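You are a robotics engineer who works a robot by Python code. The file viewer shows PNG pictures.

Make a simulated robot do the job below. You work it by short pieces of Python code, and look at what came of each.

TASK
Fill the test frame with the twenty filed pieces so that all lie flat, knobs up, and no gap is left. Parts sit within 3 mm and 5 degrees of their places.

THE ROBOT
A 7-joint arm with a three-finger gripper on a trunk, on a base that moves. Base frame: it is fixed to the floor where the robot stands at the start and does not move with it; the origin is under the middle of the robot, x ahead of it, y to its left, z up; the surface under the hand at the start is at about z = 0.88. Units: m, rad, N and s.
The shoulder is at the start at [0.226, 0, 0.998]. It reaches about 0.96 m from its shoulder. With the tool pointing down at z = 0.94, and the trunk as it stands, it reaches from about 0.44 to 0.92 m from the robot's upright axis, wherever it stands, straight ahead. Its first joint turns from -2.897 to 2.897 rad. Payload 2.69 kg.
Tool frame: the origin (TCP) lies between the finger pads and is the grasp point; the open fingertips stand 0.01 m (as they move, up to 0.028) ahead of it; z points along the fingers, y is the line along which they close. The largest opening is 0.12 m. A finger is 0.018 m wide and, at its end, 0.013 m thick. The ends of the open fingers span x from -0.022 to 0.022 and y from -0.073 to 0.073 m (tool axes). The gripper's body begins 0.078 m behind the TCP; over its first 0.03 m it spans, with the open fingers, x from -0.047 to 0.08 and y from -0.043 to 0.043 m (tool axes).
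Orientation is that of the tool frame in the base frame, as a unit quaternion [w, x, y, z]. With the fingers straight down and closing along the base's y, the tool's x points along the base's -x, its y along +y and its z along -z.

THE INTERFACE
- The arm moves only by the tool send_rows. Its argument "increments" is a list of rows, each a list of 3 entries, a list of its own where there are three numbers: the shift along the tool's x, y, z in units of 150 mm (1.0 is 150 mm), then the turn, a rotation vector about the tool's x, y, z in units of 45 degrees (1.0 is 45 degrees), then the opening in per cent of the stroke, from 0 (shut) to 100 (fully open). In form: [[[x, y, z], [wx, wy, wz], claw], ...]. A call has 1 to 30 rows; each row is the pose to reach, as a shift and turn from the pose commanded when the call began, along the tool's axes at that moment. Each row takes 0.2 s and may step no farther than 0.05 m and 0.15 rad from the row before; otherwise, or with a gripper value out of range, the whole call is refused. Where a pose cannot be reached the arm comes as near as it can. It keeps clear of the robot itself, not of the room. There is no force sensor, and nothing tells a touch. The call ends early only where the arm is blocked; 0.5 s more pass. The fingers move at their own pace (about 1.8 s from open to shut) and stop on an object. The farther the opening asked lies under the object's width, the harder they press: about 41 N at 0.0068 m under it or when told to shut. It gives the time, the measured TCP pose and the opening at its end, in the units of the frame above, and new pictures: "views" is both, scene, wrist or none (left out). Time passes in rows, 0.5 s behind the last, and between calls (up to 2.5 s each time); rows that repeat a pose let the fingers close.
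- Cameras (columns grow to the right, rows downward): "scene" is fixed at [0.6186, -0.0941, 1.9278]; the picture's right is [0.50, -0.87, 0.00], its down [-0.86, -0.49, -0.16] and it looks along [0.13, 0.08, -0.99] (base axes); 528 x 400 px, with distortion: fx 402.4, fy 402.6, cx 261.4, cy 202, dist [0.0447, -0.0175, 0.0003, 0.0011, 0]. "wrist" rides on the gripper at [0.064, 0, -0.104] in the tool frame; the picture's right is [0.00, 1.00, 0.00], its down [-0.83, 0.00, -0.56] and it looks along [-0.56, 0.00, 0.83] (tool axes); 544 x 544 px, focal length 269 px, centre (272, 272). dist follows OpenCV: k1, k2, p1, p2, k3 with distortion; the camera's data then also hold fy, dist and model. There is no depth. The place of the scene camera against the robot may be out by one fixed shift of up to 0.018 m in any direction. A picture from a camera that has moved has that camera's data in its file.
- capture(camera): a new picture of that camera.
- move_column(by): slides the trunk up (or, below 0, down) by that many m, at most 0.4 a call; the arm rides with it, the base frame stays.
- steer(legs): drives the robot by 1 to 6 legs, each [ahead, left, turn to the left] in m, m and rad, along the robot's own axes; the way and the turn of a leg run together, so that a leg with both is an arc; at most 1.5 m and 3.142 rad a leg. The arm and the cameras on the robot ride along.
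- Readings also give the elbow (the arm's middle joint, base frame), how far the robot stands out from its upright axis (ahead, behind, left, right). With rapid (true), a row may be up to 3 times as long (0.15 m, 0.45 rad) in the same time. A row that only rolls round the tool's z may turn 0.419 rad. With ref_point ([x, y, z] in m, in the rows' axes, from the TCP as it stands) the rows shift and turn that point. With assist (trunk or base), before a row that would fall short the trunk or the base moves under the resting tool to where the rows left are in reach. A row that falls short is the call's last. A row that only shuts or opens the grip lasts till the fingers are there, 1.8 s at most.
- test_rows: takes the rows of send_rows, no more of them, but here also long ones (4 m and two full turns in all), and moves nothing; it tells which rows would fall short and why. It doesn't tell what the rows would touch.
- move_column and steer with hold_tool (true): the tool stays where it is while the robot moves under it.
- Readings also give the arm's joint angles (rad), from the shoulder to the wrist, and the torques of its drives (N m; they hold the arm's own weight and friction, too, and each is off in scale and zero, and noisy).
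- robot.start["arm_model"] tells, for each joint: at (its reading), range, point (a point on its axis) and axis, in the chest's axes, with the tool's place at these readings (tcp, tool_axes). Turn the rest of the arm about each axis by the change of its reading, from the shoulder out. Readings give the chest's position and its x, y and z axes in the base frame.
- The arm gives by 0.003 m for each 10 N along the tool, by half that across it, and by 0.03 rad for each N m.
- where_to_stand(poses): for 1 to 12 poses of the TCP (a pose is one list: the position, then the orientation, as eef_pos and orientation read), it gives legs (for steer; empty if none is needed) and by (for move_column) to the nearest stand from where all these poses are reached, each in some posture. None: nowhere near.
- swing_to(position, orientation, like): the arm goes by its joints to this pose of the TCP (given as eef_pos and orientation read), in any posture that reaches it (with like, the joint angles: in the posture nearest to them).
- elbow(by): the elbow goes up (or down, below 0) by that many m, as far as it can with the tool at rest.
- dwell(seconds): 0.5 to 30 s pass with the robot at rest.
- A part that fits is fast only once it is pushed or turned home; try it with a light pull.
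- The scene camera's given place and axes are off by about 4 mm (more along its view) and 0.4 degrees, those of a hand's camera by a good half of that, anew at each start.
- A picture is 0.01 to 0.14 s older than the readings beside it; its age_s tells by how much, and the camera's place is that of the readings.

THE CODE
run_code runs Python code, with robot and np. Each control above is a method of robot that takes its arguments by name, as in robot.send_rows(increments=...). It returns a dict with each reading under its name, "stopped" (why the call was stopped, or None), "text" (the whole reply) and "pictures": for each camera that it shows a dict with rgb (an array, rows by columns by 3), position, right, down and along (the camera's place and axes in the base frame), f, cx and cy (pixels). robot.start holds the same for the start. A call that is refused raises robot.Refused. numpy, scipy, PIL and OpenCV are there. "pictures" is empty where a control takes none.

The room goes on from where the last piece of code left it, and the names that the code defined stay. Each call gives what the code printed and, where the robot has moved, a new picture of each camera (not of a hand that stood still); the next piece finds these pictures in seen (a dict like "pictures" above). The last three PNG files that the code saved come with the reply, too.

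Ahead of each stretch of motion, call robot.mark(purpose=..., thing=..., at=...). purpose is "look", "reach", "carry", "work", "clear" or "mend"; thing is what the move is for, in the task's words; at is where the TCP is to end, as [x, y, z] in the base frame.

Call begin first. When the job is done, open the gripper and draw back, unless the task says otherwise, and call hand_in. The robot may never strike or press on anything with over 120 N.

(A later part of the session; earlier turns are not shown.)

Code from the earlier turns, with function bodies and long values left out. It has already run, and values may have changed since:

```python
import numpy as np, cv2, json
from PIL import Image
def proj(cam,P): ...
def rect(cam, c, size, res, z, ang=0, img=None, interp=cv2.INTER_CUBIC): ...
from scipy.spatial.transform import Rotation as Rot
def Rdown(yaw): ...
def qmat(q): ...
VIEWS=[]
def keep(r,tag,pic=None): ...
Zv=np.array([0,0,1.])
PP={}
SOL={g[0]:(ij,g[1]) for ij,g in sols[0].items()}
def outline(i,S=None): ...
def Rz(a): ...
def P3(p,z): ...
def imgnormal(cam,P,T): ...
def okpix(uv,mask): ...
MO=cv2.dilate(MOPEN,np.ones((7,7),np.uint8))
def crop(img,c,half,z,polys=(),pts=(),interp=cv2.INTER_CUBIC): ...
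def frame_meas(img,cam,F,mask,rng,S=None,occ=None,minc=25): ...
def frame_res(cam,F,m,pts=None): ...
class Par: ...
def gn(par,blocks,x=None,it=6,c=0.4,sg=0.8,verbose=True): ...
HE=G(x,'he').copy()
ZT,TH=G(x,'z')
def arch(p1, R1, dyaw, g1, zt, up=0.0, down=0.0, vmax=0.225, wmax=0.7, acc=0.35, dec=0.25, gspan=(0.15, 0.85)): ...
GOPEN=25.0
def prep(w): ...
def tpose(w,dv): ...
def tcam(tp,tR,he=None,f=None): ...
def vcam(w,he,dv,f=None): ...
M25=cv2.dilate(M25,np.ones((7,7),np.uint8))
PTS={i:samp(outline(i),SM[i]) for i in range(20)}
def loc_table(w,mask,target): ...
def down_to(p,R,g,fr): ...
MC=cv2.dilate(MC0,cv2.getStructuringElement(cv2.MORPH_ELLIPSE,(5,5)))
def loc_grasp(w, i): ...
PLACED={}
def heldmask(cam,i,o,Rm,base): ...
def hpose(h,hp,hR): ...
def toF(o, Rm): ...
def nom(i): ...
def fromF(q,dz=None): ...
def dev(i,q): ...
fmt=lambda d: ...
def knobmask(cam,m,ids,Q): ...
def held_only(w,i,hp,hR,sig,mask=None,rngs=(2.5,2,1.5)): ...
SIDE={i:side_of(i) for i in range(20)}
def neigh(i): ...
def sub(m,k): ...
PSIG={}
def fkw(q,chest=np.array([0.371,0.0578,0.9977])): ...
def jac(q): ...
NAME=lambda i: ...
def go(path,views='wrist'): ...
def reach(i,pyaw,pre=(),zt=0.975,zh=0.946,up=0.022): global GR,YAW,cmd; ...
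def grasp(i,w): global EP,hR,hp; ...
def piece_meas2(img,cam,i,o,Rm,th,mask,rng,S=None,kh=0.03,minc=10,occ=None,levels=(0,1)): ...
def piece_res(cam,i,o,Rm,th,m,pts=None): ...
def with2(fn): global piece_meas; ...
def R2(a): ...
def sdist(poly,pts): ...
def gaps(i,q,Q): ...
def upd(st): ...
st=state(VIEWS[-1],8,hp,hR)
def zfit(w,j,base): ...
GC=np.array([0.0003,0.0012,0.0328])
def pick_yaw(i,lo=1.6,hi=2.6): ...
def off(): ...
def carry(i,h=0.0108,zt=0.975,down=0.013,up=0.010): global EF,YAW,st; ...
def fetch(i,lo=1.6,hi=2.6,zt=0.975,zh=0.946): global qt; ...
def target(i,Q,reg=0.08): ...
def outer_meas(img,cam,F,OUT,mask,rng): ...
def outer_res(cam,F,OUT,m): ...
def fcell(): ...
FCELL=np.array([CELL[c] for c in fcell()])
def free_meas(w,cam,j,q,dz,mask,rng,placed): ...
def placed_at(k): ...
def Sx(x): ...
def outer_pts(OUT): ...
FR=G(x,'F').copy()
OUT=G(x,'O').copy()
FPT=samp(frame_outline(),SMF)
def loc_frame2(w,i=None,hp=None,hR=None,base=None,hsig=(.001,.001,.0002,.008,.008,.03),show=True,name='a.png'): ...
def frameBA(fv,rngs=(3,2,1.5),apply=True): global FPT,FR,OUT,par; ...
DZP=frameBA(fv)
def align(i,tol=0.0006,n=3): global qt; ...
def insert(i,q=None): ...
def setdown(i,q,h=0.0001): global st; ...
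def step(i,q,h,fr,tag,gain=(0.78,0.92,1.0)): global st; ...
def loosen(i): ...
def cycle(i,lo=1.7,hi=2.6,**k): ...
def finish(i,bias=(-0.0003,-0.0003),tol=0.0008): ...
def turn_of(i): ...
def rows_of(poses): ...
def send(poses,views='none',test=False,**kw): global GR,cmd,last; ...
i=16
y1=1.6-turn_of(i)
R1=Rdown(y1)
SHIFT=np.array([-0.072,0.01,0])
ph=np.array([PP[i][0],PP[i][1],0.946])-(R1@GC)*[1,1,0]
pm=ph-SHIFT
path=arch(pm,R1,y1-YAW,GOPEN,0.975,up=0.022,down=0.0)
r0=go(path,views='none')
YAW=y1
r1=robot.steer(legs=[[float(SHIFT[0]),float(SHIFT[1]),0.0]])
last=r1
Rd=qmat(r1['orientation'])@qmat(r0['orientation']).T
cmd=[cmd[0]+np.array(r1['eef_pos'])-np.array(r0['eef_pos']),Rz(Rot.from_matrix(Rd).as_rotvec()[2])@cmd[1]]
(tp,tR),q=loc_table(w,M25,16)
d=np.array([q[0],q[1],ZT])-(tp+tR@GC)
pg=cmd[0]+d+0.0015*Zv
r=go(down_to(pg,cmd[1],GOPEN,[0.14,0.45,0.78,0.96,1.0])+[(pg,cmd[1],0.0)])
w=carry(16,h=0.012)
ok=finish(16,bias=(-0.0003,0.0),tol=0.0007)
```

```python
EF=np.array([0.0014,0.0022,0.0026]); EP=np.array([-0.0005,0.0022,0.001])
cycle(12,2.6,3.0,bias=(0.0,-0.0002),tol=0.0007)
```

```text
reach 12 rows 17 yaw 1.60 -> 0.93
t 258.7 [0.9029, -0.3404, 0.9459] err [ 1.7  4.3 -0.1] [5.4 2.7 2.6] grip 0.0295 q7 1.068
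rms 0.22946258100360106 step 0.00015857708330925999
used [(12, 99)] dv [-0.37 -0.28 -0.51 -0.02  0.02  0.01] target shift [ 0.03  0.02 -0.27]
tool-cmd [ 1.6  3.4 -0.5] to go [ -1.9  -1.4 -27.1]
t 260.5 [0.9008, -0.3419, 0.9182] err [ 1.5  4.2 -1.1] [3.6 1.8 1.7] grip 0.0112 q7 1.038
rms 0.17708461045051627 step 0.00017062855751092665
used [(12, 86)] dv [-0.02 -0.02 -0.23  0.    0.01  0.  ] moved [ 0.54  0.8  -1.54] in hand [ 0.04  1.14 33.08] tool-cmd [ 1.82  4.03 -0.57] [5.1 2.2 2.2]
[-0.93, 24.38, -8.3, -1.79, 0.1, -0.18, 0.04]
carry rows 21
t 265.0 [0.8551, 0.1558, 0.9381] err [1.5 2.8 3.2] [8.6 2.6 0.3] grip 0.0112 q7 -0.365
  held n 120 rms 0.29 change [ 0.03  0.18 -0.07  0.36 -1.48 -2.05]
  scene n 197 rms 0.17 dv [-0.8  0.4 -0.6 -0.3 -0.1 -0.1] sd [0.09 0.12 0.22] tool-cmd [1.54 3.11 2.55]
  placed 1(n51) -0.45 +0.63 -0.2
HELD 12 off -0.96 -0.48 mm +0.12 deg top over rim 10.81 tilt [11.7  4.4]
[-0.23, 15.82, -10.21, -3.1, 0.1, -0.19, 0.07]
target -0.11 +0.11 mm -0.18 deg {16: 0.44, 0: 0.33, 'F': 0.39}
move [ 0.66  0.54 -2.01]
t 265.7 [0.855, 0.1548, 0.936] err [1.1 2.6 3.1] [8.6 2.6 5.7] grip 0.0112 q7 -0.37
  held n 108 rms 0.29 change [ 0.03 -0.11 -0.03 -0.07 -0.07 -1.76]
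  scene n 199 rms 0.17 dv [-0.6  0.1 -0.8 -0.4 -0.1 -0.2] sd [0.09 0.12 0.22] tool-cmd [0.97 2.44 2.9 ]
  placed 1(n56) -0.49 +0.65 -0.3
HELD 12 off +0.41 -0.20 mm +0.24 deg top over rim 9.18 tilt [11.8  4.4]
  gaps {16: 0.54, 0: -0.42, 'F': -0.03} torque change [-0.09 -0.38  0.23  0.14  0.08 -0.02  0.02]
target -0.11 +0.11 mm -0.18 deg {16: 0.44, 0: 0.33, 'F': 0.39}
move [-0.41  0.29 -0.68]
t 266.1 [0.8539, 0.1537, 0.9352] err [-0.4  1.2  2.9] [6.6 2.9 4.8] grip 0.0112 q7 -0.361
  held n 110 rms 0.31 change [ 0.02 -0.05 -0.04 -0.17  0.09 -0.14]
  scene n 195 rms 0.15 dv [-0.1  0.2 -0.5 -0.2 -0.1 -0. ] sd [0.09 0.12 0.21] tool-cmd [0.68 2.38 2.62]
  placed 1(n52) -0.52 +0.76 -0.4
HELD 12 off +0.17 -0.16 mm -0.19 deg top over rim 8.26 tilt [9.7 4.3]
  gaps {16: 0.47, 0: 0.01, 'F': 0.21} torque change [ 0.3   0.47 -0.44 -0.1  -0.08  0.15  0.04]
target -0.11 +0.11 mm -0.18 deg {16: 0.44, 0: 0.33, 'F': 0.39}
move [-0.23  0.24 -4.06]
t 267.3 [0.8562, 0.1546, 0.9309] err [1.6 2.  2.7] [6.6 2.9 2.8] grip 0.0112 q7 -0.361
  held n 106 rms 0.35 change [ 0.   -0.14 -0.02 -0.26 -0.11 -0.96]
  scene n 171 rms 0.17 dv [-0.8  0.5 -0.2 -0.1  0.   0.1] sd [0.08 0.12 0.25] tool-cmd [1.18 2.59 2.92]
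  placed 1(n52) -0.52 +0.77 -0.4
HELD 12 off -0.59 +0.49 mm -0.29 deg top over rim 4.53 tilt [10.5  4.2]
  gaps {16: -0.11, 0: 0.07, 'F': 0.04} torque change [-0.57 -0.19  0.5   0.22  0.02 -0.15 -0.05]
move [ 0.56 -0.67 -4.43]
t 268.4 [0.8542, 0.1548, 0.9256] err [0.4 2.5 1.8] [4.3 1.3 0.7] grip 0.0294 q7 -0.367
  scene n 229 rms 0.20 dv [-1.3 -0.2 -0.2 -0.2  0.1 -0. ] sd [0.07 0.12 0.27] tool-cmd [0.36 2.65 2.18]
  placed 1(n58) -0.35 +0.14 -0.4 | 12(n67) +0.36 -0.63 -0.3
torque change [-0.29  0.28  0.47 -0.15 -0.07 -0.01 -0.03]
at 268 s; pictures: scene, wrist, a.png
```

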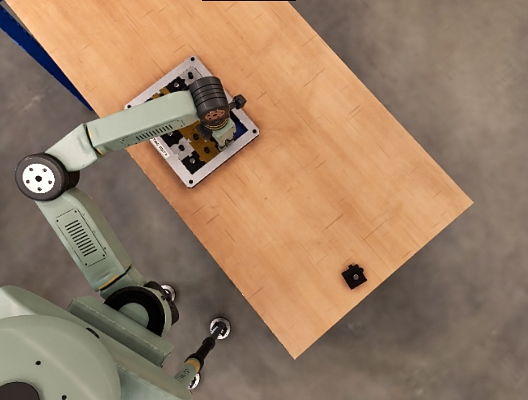

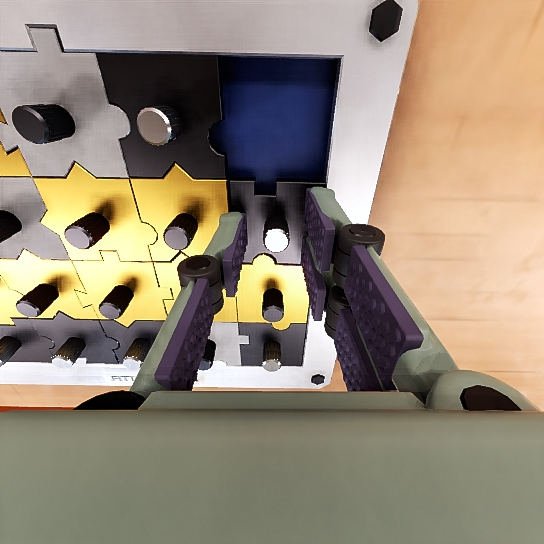

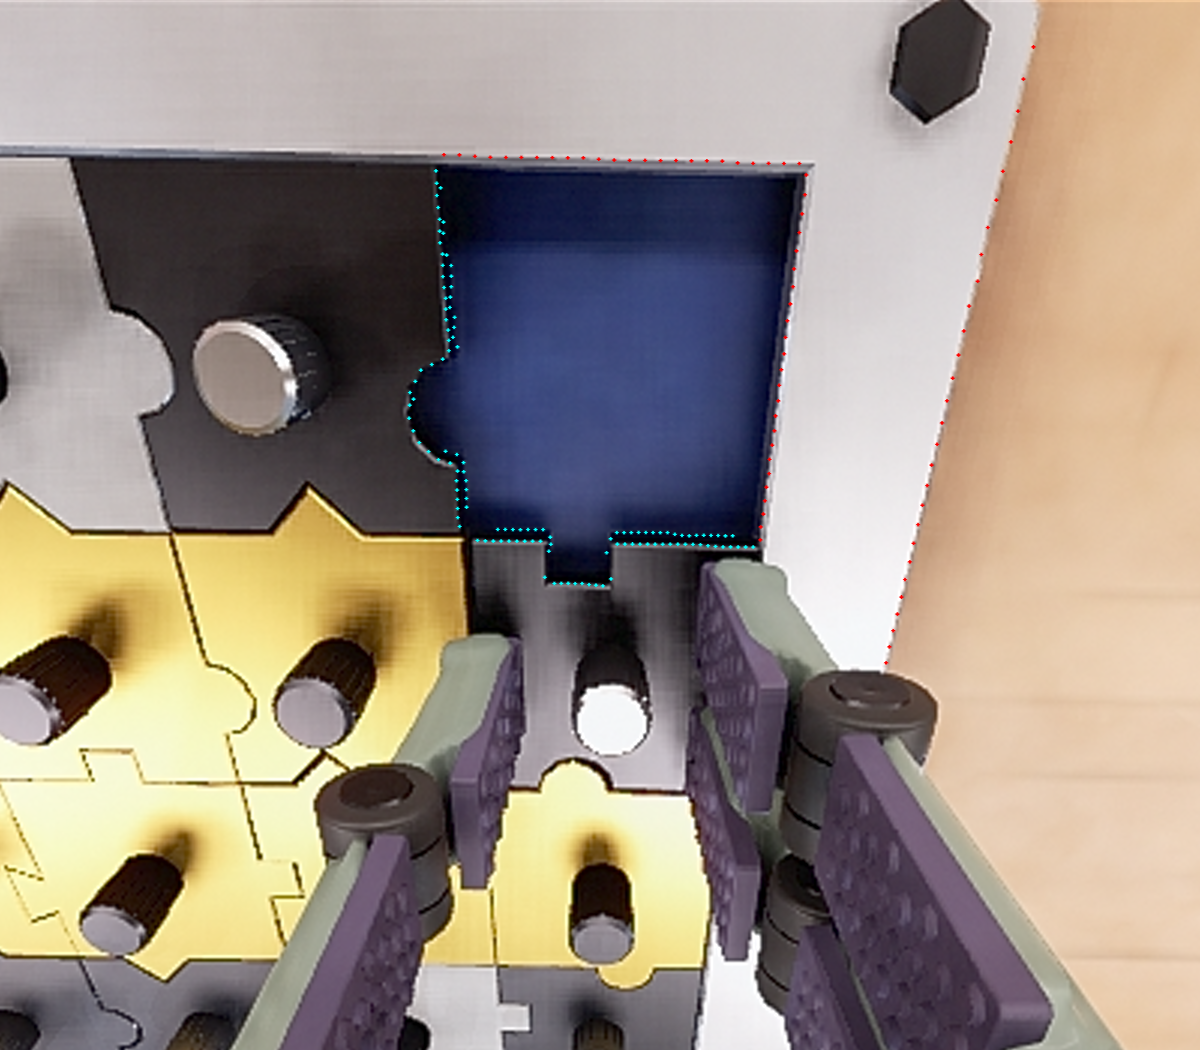

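```python
def seam_pts(j,n_):
    k=neigh(j).index(n_); p,t=PTS[j]; s_=SIDE[j]==k; p,t=p[s_],t[s_]
    p=p+0.00023*np.stack([t[:,1],-t[:,0]],1); q=nom(j); return q[:2]+p@R2(q[2]).T,t@R2(q[2]).T
def moved(j,q,P): q0=nom(j); return q[:2]+(P-q0[:2])@R2(q[2]-q0[2]).T
def FW(p): return np.array([FR[0],FR[1],FR[3]+DZP])+P3(p,0)@Rz(FR[2]).T
def seam_meas(w,cam,j,n_,qj,qn,mask,rng):
    P,T=seam_pts(j,n_); W=FW((moved(j,qj,P)+moved(n_,qn,P))/2)
    if ((W-cam['position'])@cam['along']).min()<0.03: return None
    uv,n=imgnormal(cam,W,P3(T,0)@Rz(FR[2]).T); ok=okpix(uv,mask)&okpix(uv+2*n,mask)&okpix(uv-2*n,mask); ids=np.where(ok)[0]
    if len(ids)<4: return None
    uv,n=uv[ids],n[ids]; d=np.arange(-rng-2,rng+2.01,0.25); t=np.stack([-n[:,1],n[:,0]],1); L=0; gray=w['img'].mean(2)
    for o_ in (-0.8,0,0.8):
        X=uv[:,None]+n[:,None]*d[None,:,None]+t[:,None]*o_; L=L+cv2.remap(gray,X[...,0].astype(np.float32),X[...,1].astype(np.float32),cv2.INTER_CUBIC)/3
    a,b,c=L[:,:-16],L[:,8:-8],L[:,16:]; v=np.minimum(a,c)-b; k=v.argmax(1); ii=np.arange(len(k)); dd=d[8:-8]
    good=(v[ii,k]>14)&(np.maximum(a,c)[ii,k]<1.9*np.minimum(a,c)[ii,k])
    k=np.clip(k,1,len(dd)-2); y0,y1,y2=b[ii,k-1],b[ii,k],b[ii,k+1]; of=dd[k]+0.25*np.clip(0.5*(y0-y2)/np.maximum(y0-2*y1+y2,1e-6),-1,1)
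    if good.sum()<4: return None
    return dict(P=P[ids][good],e=(uv+n*of[:,None])[good],n=n[good])
def seam_res(cam,j,n_,qj,qn,m): return ((proj(cam,FW((moved(j,qj,m['P'])+moved(n_,qn,m['P']))/2))-m['e'])*m['n']).sum(1)
INNER=True
def loc_frame3(w,i=None,hp=None,hR=None,base=None,hsig=(.001,.001,.0002,.008,.008,.03),show=True,name='a.png'):
    prep(w); base=MC if base is None else base; cam0=tcam(np.zeros(3),np.eye(3)); out={}; mk=base; pts=[]
    if i is not None:
        xh,sd,mh,res=held_only(w,i,hp,hR,list(hsig),rngs=(3,2,1.5)); hp2,hR2=hpose(xh,hp,hR)
        print('  held n',len(res),'rms %.2f'%(np.median(abs(res))*1.48),'change',np.round(xh*1e3,2))
        mk=cv2.dilate(heldmask(cam0,i,hp2,hR2,base),np.ones((3,3),np.uint8)); pts.append((mh['e'],(0,255,0)))
    cam=vcam(w,HE,np.zeros(6)); ids=list(PLACED); pairs=[(j,n_) for j in ids for n_ in neigh(j) if n_ in PLACED and j<n_]
    par=Par(); par.add('v',np.zeros(6),[.0008,.0008,.00045]+[.0008]*3,1e-3)
    for j in ids: par.add(j,PLACED[j],PSIG.get(j,[.0003,.0003,.008]),[1e-3,1e-3,1e-2])
    x=np.array(par.x0); g=lambda x,k:x[par.ix[k]]; cx=lambda x:vcam(w,HE,g(x,'v')); kf=~np.isin(FCELL,ids)
    for rng in (4,3,2,1.5):
        cam=cx(x); m1=knobmask(cam,mk,ids,{j:g(x,j) for j in ids}); ms={}; bl=[]; ss=[]
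        mf=frame_meas(w['img'],cam,FR,m1,rng) if INNER else None; mf=sub(mf,kf[mf['ids']]) if mf else None
        if mf and len(mf['ids']): bl.append((['v'],lambda x:0.4*frame_res(cx(x),FR,mf,FPT[0])))
        else: mf=None
        mo=outer_meas(w['img'],cam,FR,OUT,m1,rng)
        if mo and len(mo['ids']): bl.append((['v'],lambda x:0.8*outer_res(cx(x),FR,OUT,mo)))
        else: mo=None
        for j in ids:
            m=free_meas(w,cam,j,g(x,j),DZP,m1,min(rng,2.5),ids) if any(n_!='F' and n_ not in PLACED for n_ in neigh(j)) else None
            if m: ms[j]=m; bl.append((['v',j],lambda x,j=j,m=m:piece_res(cx(x),j,*fromF(g(x,j)),TH,m,PTS[j][0])))
        for j,n_ in pairs:
            m=seam_meas(w,cam,j,n_,g(x,j),g(x,n_),m1,rng)
            if m: ss.append(m); bl.append((['v',j,n_],lambda x,j=j,n_=n_,m=m:0.7*seam_res(cx(x),j,n_,g(x,j),g(x,n_),m)))
        x,sd=gn(par,bl,x,it=3,verbose=False,c=1.0 if rng>3 else 0.4)
    w['dv']=g(x,'v').copy(); w['mask']=m1; tp,tR=tpose(w,w['dv']); cam=tcam(tp,tR); res=np.concatenate([b[1](x) for b in bl])
    print('  scene n',len(res),'seam pts',sum(len(m['e']) for m in ss),'rms %.2f'%(np.median(abs(res))*1.48),'dv',np.round(w['dv']*1e3,1),'sd',np.round(g(sd,'v')[:3]*1e3,2),'tool-cmd',np.round((tp-cmd[0])*1e3,2))
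    print('  placed',' | '.join('%d %+.2f %+.2f %+.1f'%(j,*(dev(j,g(x,j))*[1e3,1e3,57.3])) for j in (1,12,16,3,6,0,7)))
    out.update(tp=tp,tR=tR,Q={j:g(x,j).copy() for j in ids},cam=cam)
    pts+=[(m['e'],(255,0,0)) for m in (mf,mo) if m]+[(m['e'],(0,255,255)) for m in ms.values()]+[(m['e'],(255,0,255)) for m in ss]
    if i is not None:
        q,tilt=toF(tp+tR@hp2,tR@hR2); out.update(hp=hp2,hR=hR2,q=q[[0,1,3]],h=q[2])
        print('HELD',i,'off',fmt(dev(i,q[[0,1,3]])),'top over rim %.2f'%(q[2]*1e3),'tilt',np.round(tilt*1e3,1))
    if show: Image.fromarray(crop(255*(w['img']/255)**0.7,np.array([272,200]),272,2.5,pts=pts)[180:1200]).save(name)
    return out
loc_frame=with2(loc_frame3)
Qprev=[w for w in VIEWS if w['tag']=='rel16'][0]['Q']
for j in Qprev: PLACED[j]=Qprev[j].copy()
PLACED[12]=nom(12)+[0.0003,-0.0002,-0.005]
for j in PLACED: PSIG[j]=[.0004,.0004,.008]
INNER=False
o=loc_frame(VIEWS[-1],base=M25); upd(o)
for j in PLACED: PSIG[j]=[.0002,.0002,.005]
qt=target(17,PLACED)
```

```text
scene n 606 seam pts 428 rms 0.18 dv [-0.7 -0.5 -0.1 -0.  -0.1  0.3] sd [0.15 0.11 0.14] tool-cmd [0.96 2.41 2.35]
  placed 1 -0.35 +0.54 -0.2 | 12 +0.41 -0.03 -0.3 | 16 -0.39 +0.24 +0.3 | 3 -0.12 -0.17 +0.3 | 6 -0.12 -0.42 +0.0 | 0 -0.37 -0.66 +0.0 | 7 -0.07 -0.45 +0.2
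target +0.28 +0.26 mm +0.03 deg {1: 0.23, 12: 0.19, 'F': 0.19}
at 268 s; pictures: a.png
```

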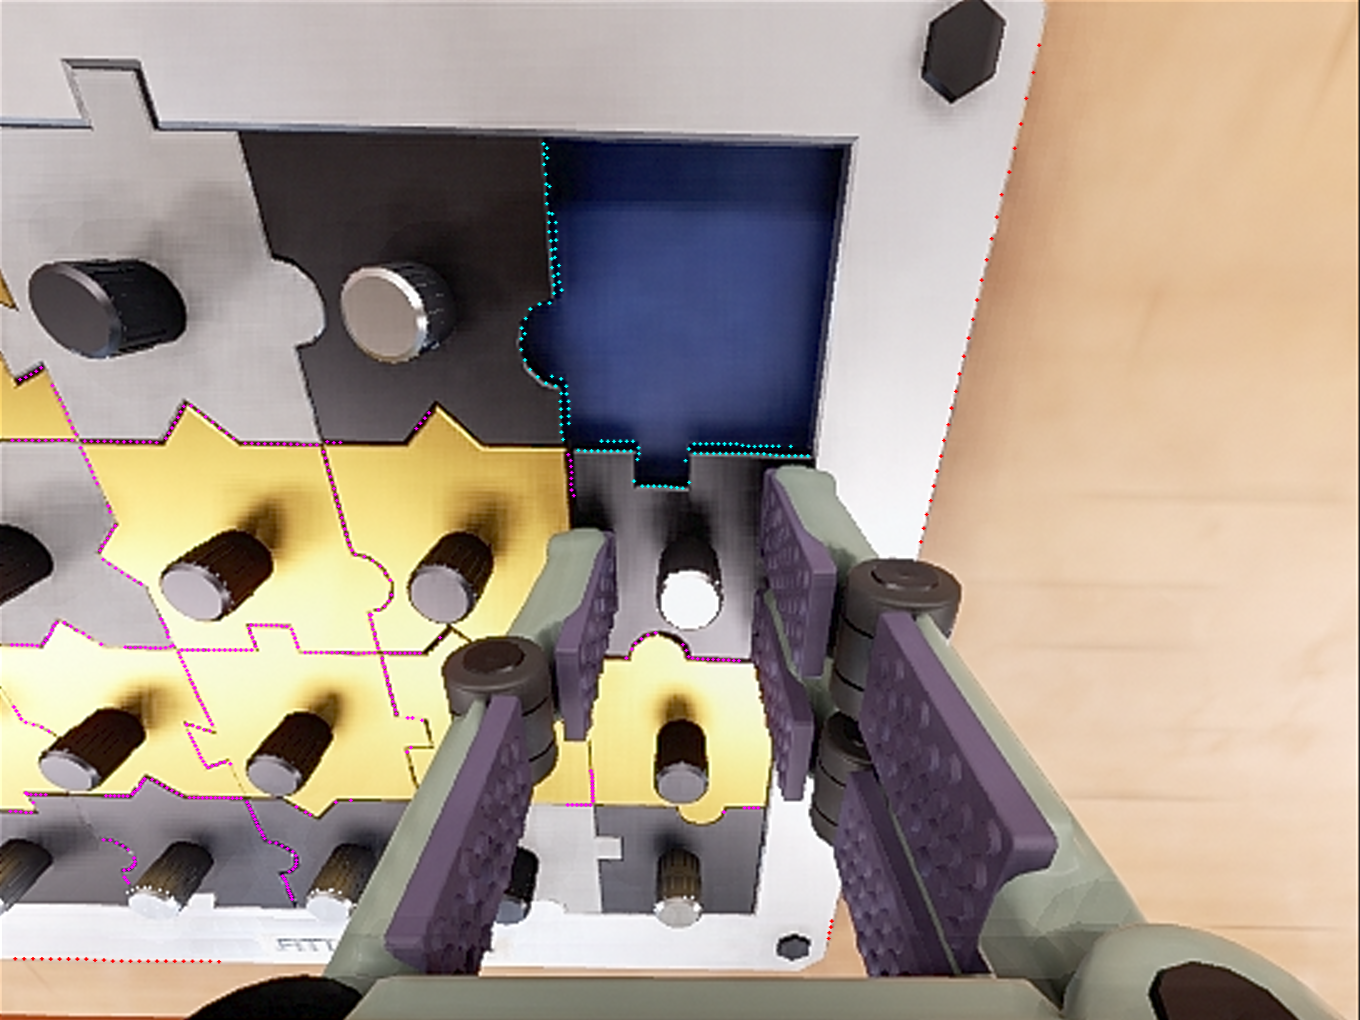

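```python
EF=np.array([0.0011,0.0025,0.0025]); EP=np.array([0.001,0.0035,0.0])
w=fetch(17,4.25,4.75)
cam0=tcam(np.zeros(3),np.eye(3))
Image.fromarray(crop(255*(w['img']/255)**0.55,np.array([280,215]),70,8,polys=[(proj(cam0,st['hp']+P3(outline(17),0)@st['hR'].T),(0,255,0))])).save('b.png')
```

```text
reach 17 rows 16 yaw 2.80 -> 2.76
t 272.1 [0.7128, -0.3243, 0.9467] err [1.1 1.7 0.7] [10.2  0.1  5. ] grip 0.0294 q7 -1.321
rms 0.3384498619886032 step 0.014219172001669458
used [(17, 90)] dv [-0.77 -0.1  -1.62 -0.04 -0.08  0.06] target shift [ 0.06  0.01 -1.38]
tool-cmd [ 0.3  2.  -0.8] to go [  0.7   1.1 -26.7]
t 273.9 [0.7142, -0.3235, 0.9191] err [ 1.7  1.4 -0.6] [10.2  0.1  5. ] grip 0.0119 q7 -1.33
rms 0.2652384631788014 step 0.0003042600068655944
used [(17, 83)] dv [ 0.09 -0.06 -0.58 -0.03 -0.02  0.  ] moved [  1.89   0.35 -10.17] in hand [-0.73  1.01 33.23] tool-cmd [ 3.03  1.84 -0.78] [ 9.2 -0.4  4.7]
[-0.16, 17.14, -10.0, -3.13, 0.08, -0.13, 0.11]
carry rows 20
t 278.2 [0.8989, 0.1371, 0.9373] err [1.3 2.  2.1] [ 1.5  1.3 -2.3] grip 0.0119 q7 -2.054
  held n 75 rms 0.28 change [ 0.04  0.32  0.09 -1.19 -0.85 -4.58]
  scene n 423 seam pts 331 rms 0.27 dv [-0.5 -0.5  0.2  0.1 -0.9 -0.1] sd [0.1  0.09 0.12] tool-cmd [1.5  2.04 2.14]
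  placed 1 -0.55 +0.52 -0.3 | 12 +0.44 +0.18 -0.3 | 16 -0.38 +0.42 +0.3 | 3 -0.12 -0.07 +0.3 | 6 -0.15 -0.24 +0.2 | 0 -0.38 -0.56 +0.0 | 7 -0.01 -0.47 +0.1
HELD 17 off +0.67 +0.81 mm +0.10 deg top over rim 10.34 tilt [ 5.6 -8.7]
[-0.2, 17.52, -10.35, -2.89, 0.15, -0.21, 0.12]
target +0.29 +0.25 mm +0.05 deg {1: 0.3, 12: 0.18, 'F': 0.17}
at 278 s; pictures: scene, wrist, a.png, b.png
```

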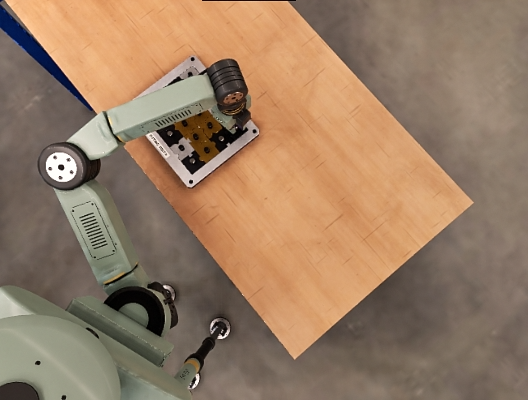

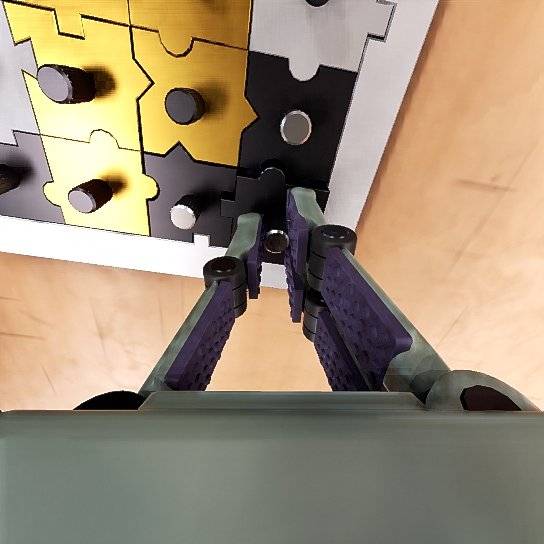

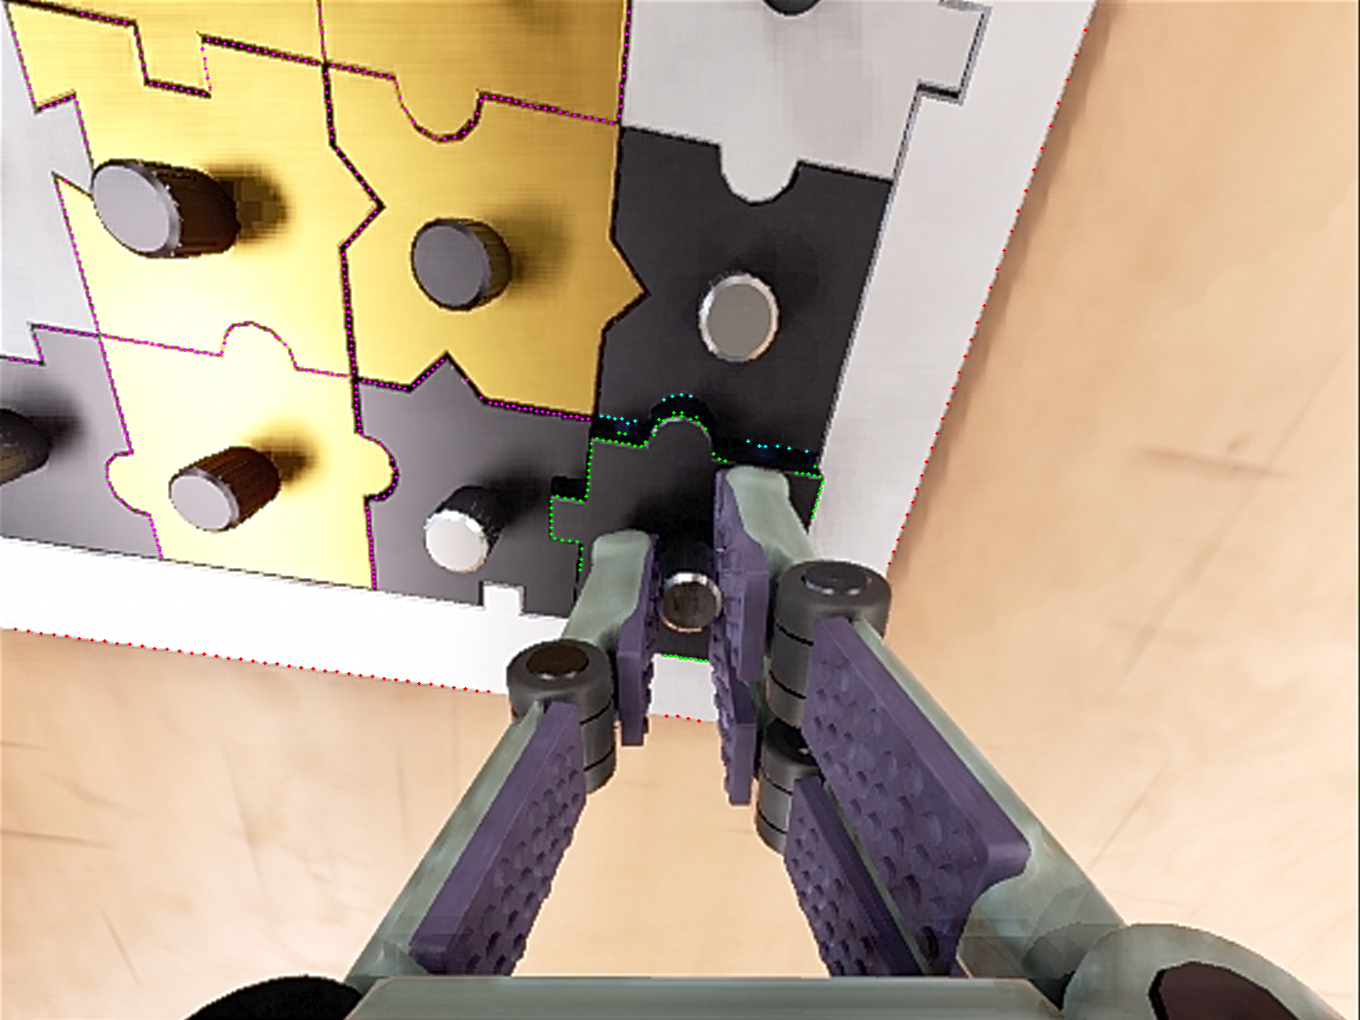

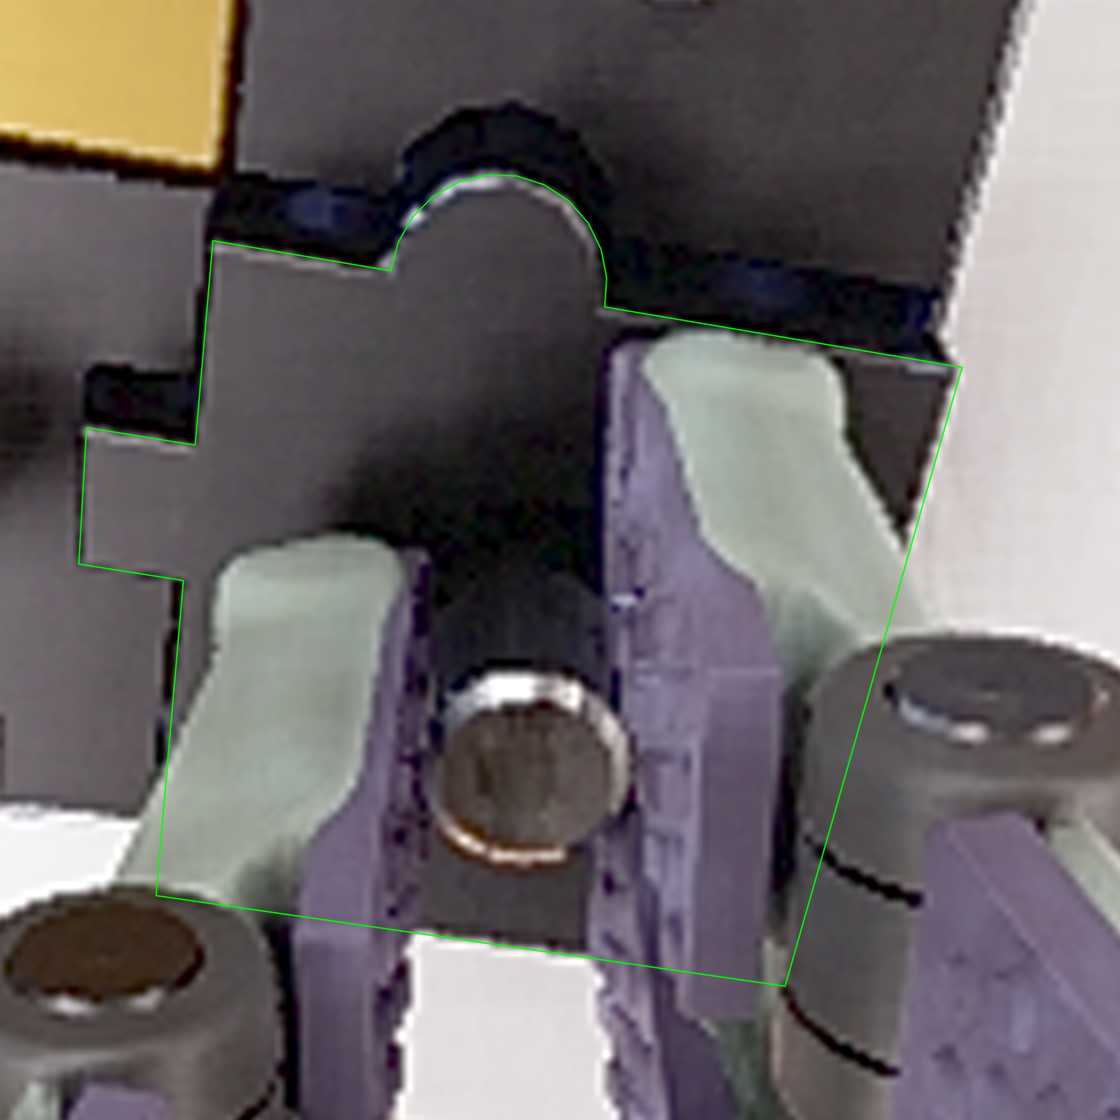

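```python
ok=align(17,0.0006)
if ok: ok=insert(17); print('entered',ok)
if ok: w,o=setdown(17,qt)
```

```text
move [-0.29 -0.51 -1.54]
t 278.8 [0.8996, 0.1386, 0.9355] err [2.4 3.  1.8] [ 1.5  1.3 -4.2] grip 0.0119 q7 -2.053
  held n 73 rms 0.33 change [-0.02  0.04  0.05 -0.21 -0.15 -0.4 ]
  scene n 409 seam pts 333 rms 0.19 dv [-0.8 -1.4  0.3  0.1 -0.5  0.3] sd [0.1  0.1  0.12] tool-cmd [1.52 2.55 2.58]
  placed 1 -0.55 +0.52 -0.3 | 12 +0.45 +0.29 -0.3 | 16 -0.42 +0.52 +0.2 | 3 -0.12 +0.01 +0.4 | 6 -0.21 -0.13 +0.2 | 0 -0.42 -0.50 +0.1 | 7 -0.03 -0.43 +0.0
HELD 17 off -0.09 +0.20 mm +0.06 deg top over rim 9.20 tilt [ 5.2 -9.2]
  gaps {1: 0.18, 12: -0.21, 'F': 0.26} torque change [ 0.16  0.08 -0.07 -0.05  0.04  0.04 -0.02]
target +0.30 +0.27 mm +0.03 deg {1: 0.33, 12: 0.17, 'F': 0.17}
move [ 0.31  0.07 -5.  ]
t 279.9 [0.899, 0.1385, 0.9307] err [1.8 3.2 2.1] [ 2.8 -0.3 -0.9] grip 0.0116 q7 -2.058
  held n 102 rms 0.33 change [ 0.23  0.18 -0.03 -0.13  0.    0.34]
  scene n 389 seam pts 314 rms 0.20 dv [-0.5 -0.2 -0.4  0.1 -0.8  0.1] sd [0.1  0.1  0.11] tool-cmd [1.36 2.9  1.64]
  placed 1 -0.55 +0.52 -0.3 | 12 +0.41 +0.24 -0.3 | 16 -0.46 +0.50 +0.2 | 3 -0.12 +0.01 +0.4 | 6 -0.21 -0.14 +0.2 | 0 -0.39 -0.48 +0.1 | 7 -0.03 -0.40 +0.0
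HELD 17 off -0.35 +0.12 mm +0.15 deg top over rim 3.29 tilt [ 6.3 -8.8]
  gaps {1: 0.02, 12: -0.37, 'F': 0.3} torque change [ 1.1   0.68 -0.2   0.58 -0.59  0.    0.  ]
entered True
move [ 0.65  0.16 -3.19]
t 281.0 [0.8991, 0.1369, 0.9278] err [2.  2.3 2.3] [ 2.8 -0.3 -1.7] grip 0.0297 q7 -2.061
  scene n 405 seam pts 328 rms 0.19 dv [-0.7 -0.3 -0.4  0.2 -0.6  0.3] sd [0.1  0.09 0.11] tool-cmd [1.5  2.33 1.99]
  placed 1 -0.54 +0.52 -0.3 | 12 +0.38 +0.21 -0.3 | 16 -0.46 +0.48 +0.1 | 3 -0.12 +0.02 +0.4 | 6 -0.17 -0.13 +0.2 | 0 -0.39 -0.50 +0.1 | 7 -0.06 -0.39 -0.0
torque change [-0.53 -0.47  0.58 -0.05 -0.09  0.04  0.  ]
at 281 s; pictures: scene, wrist, a.png
```

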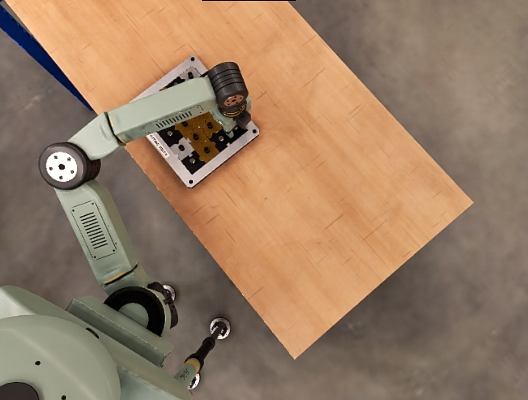

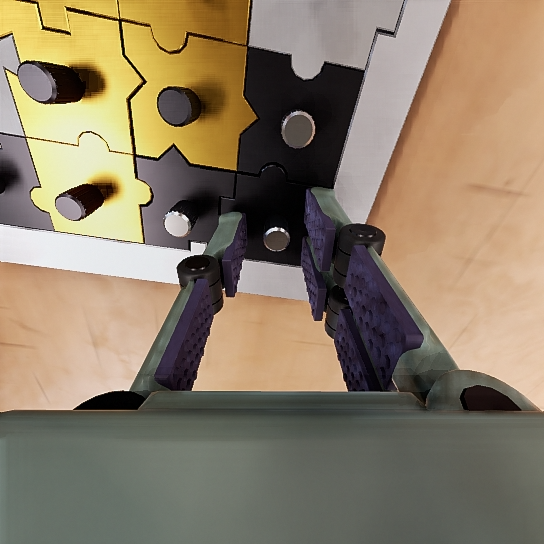

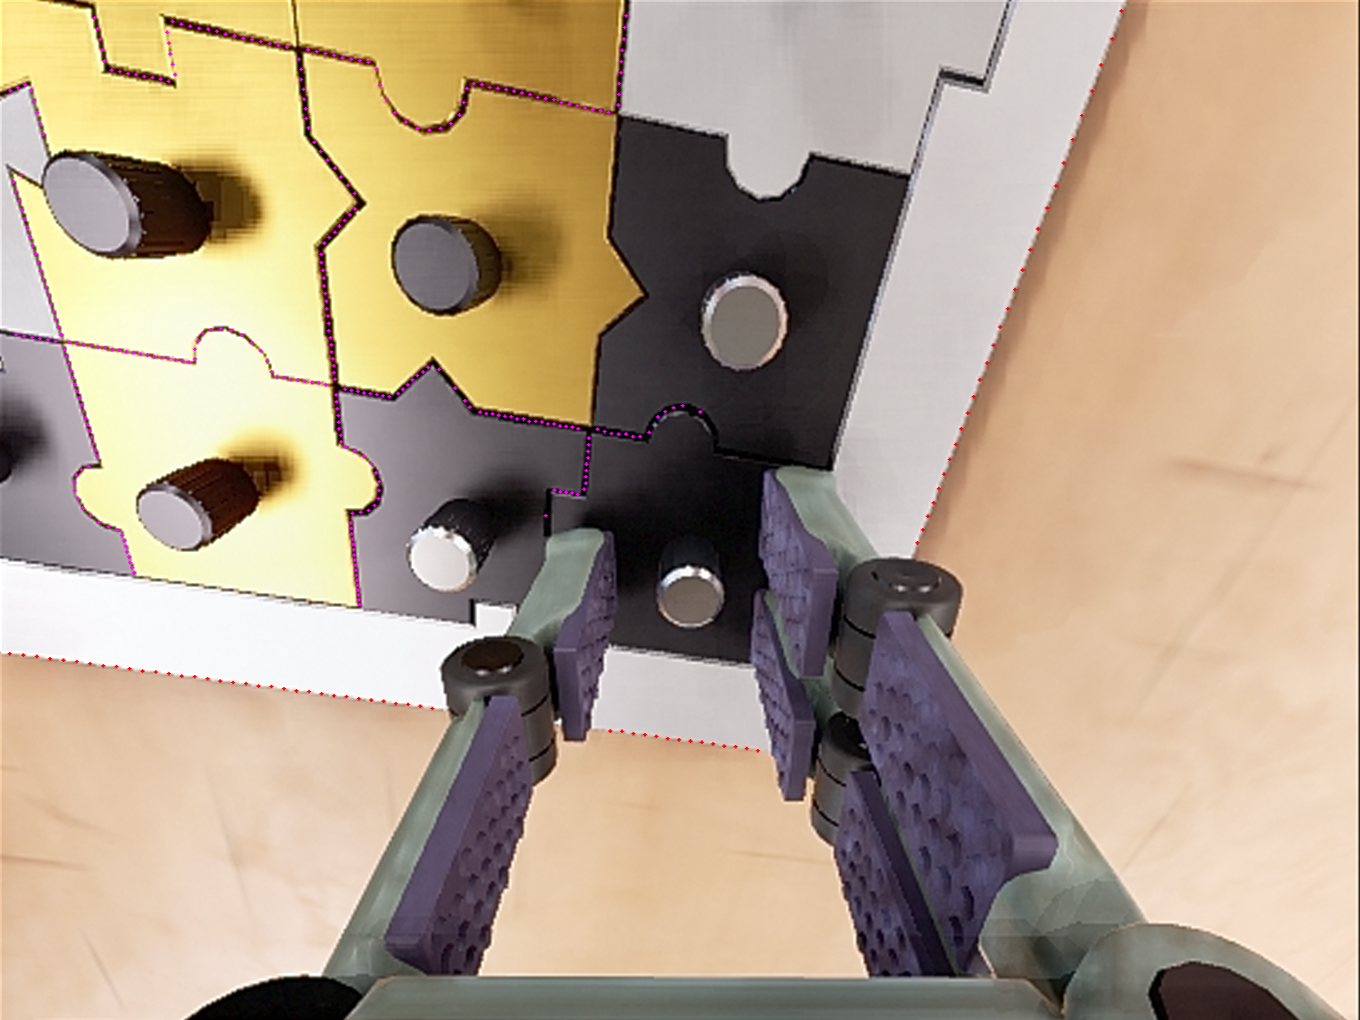

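```python
yf=FR[2]+2*np.pi; Rf_=Rdown(yf); pf=np.array([FR[0],FR[1],1.06])+Rz(FR[2])@np.array([-0.025,0,0])
p0,R0=cmd; wv=Rot.from_matrix(Rf_@R0.T).as_rotvec(); path=[(p0+0.007*Zv,R0,GOPEN),(p0+0.024*Zv,R0,GOPEN)]
A=p0+0.024*Zv; B=np.r_[p0[:2],1.045]
for u in [0.15,0.32,0.5,0.66,0.8,0.91,0.98,1.0]:
    path.append(((1-u)**2*A+2*u*(1-u)*B+u*u*pf,Rot.from_rotvec(wv*u*u).as_matrix()@R0,GOPEN+(100-GOPEN)*min(1,u*1.15)))
robot.mark(purpose='clear',thing='test frame',at=[float(a) for a in pf])
r=go(path); w=prep(keep(r,'final'))
for j in PLACED: PSIG[j]=[.0006,.0006,.015]
o=loc_frame(w,base=MO,show=False)
for j in range(20): print(j,SOL[j][0],fmt(dev(j,o['Q'][j])))
Image.fromarray(rect(dict(o['cam'],rgb=w['rgb']),FR[:2],(0.31,0.26),0.0002,FR[3]+DZP,ang=FR[2])).save('a.png')
Image.fromarray(w['rgb'][:400]).resize((1632,1200),Image.BICUBIC).save('b.png')
```

```text
t 283.5 [0.8738, 0.2776, 1.0625] err [-1.   1.8  2.5] [4.4 0.6 0.5] grip 0.1199 q7 -1.536
  scene n 689 seam pts 438 rms 0.14 dv [ 0.2 -0.4  0.7  0.2 -0.1  0.7] sd [0.19 0.22 0.16] tool-cmd [0.2  2.12 3.54]
  placed 1 -0.51 +0.47 -0.5 | 12 +0.40 +0.13 -0.3 | 16 -0.81 +0.36 +0.1 | 3 -0.18 +0.06 +0.3 | 6 -0.55 -0.11 +0.3 | 0 -0.43 -0.48 +0.0 | 7 -0.30 -0.59 +0.1
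0 (4, 1) -0.43 -0.48 mm +0.02 deg
1 (3, 3) -0.51 +0.47 mm -0.50 deg
2 (2, 0) -0.31 -0.12 mm +0.61 deg
3 (2, 3) -0.18 +0.06 mm +0.33 deg
4 (0, 3) -0.31 -0.19 mm -0.04 deg
5 (0, 1) -0.15 +0.39 mm -0.04 deg
6 (2, 2) -0.55 -0.11 mm +0.26 deg
7 (3, 1) -0.30 -0.59 mm +0.14 deg
8 (1, 0) -0.31 -0.55 mm +0.13 deg
9 (1, 1) +0.09 +0.38 mm -0.39 deg
10 (3, 0) +0.28 -0.06 mm +0.07 deg
11 (2, 1) -0.31 +0.00 mm -0.24 deg
12 (4, 2) +0.40 +0.13 mm -0.32 deg
13 (0, 0) -0.39 -0.38 mm +0.05 deg
14 (0, 2) +0.09 +0.21 mm -0.05 deg
15 (4, 0) +0.19 -0.58 mm -0.01 deg
16 (3, 2) -0.81 +0.36 mm +0.14 deg
17 (4, 3) -0.22 -0.03 mm -0.01 deg
18 (1, 2) -0.11 -0.21 mm -0.00 deg
19 (1, 3) +0.42 -0.38 mm -0.15 deg
at 283 s; pictures: scene, wrist, a.png, b.png
```

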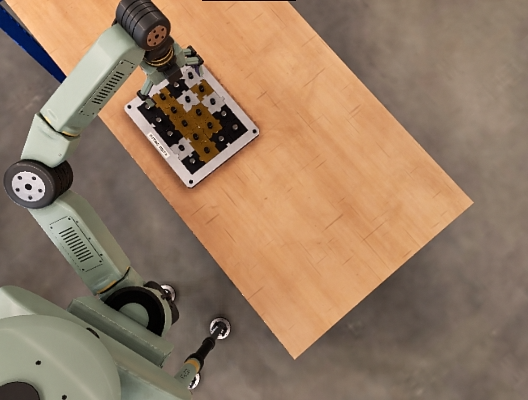

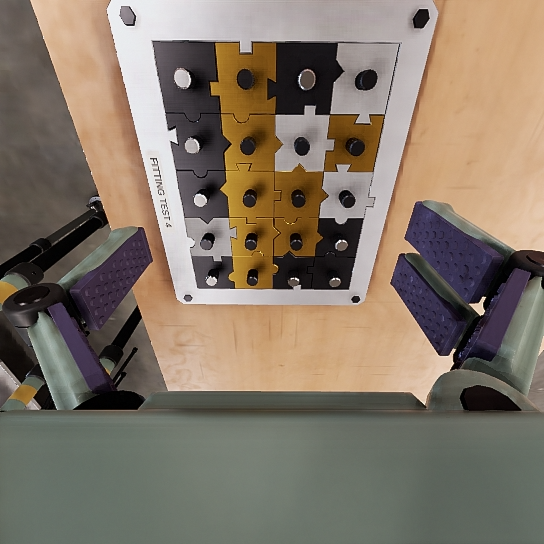

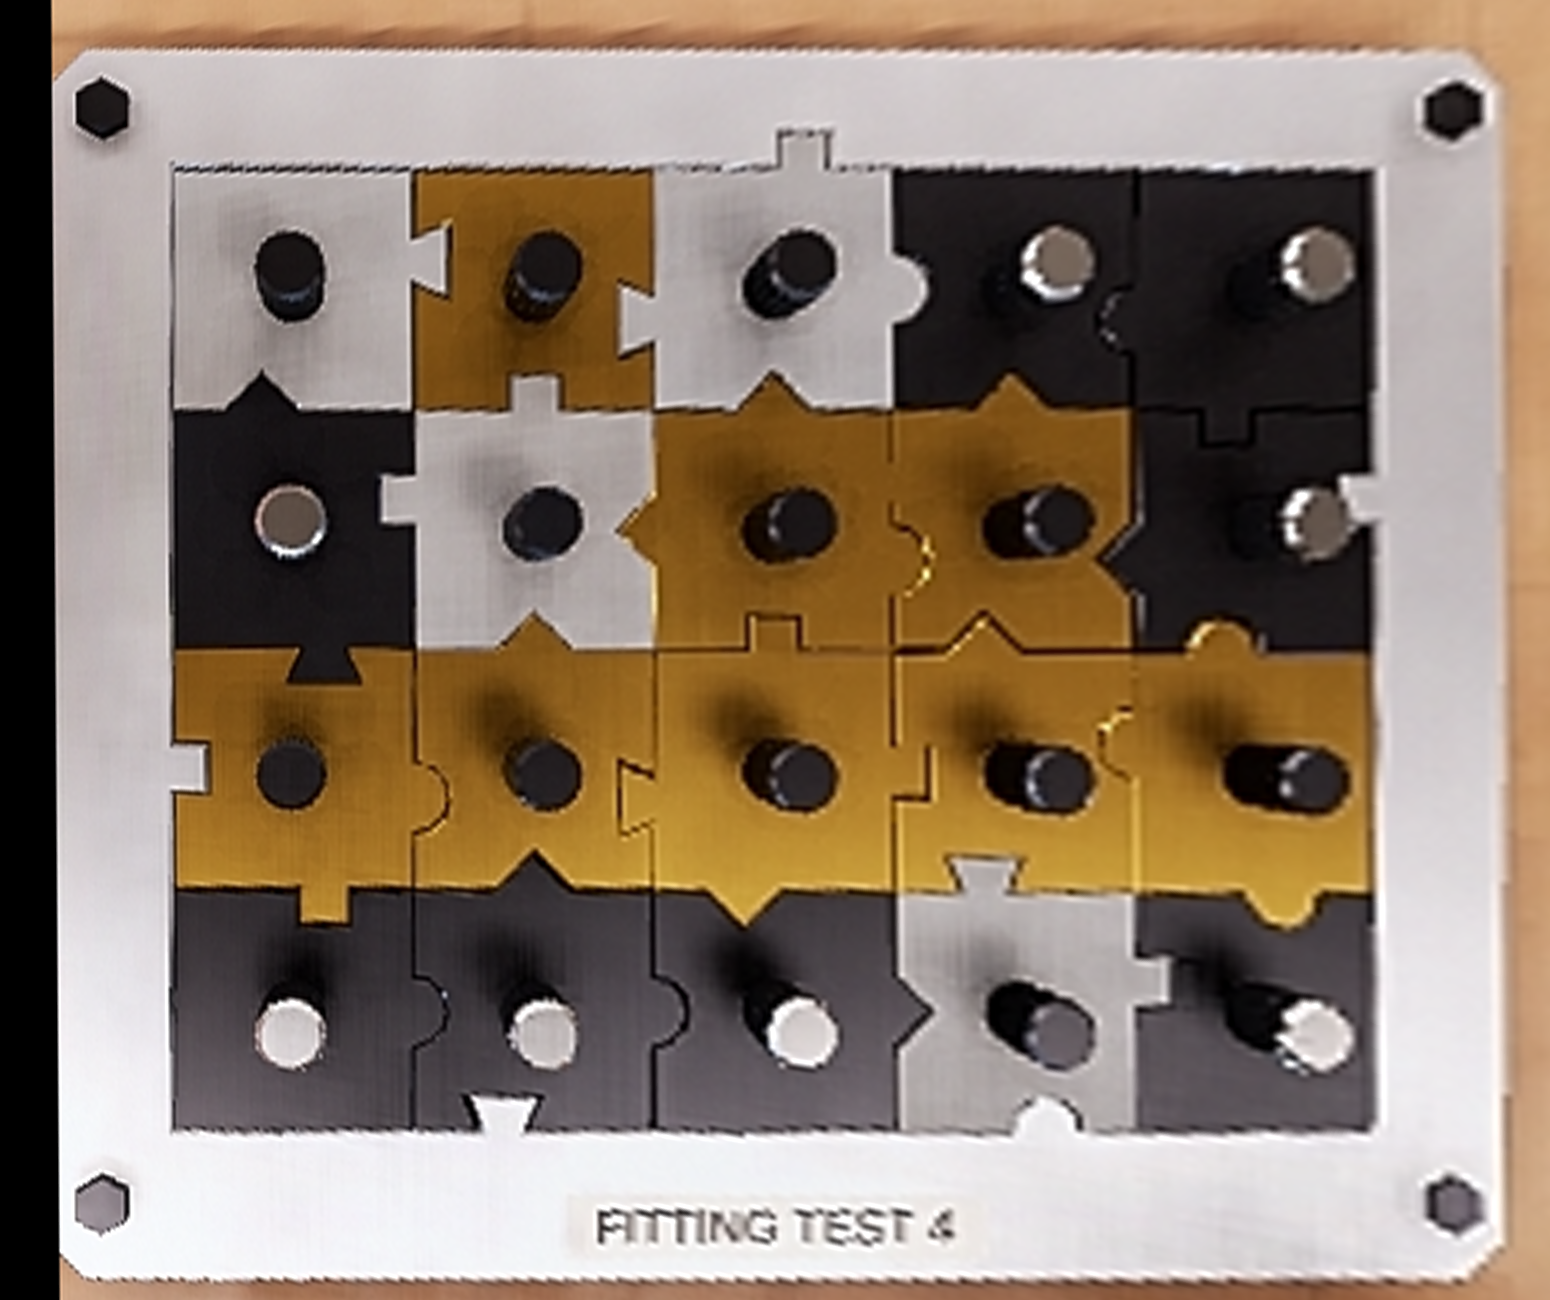

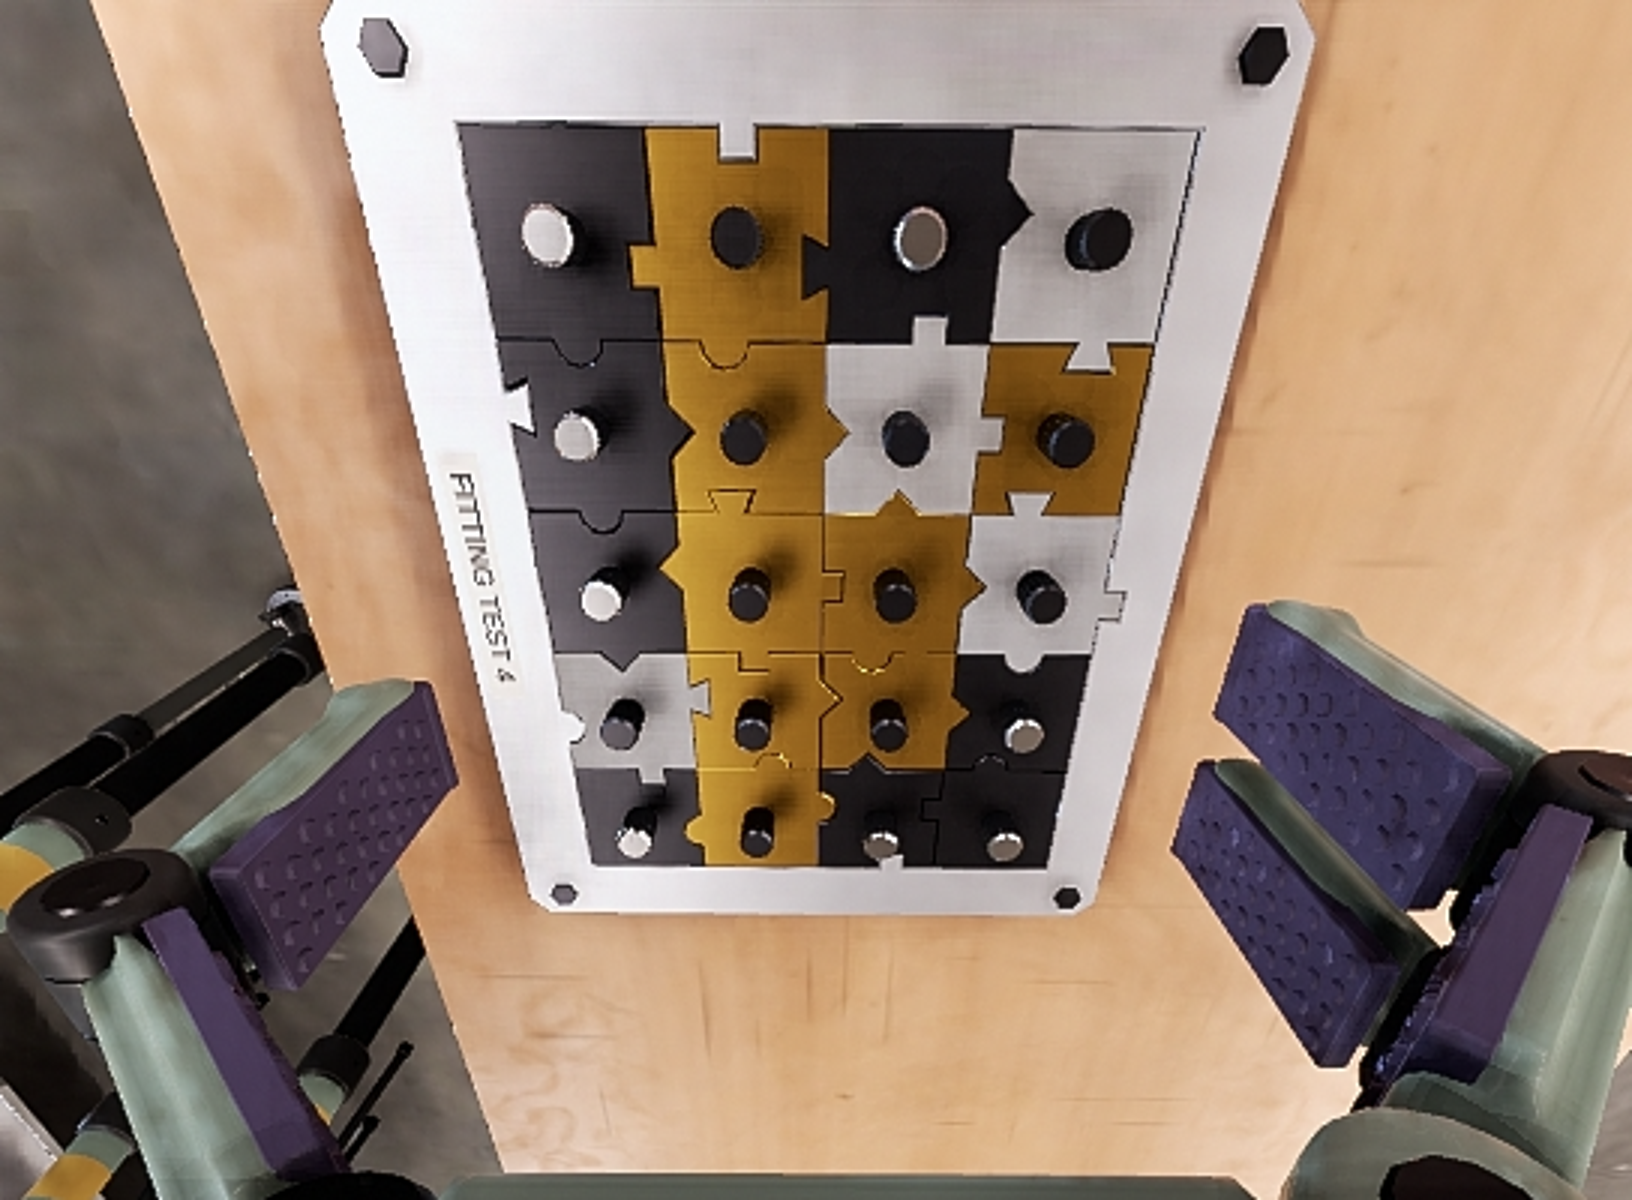

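Request:
hand_in()

```text
Handed in.
```

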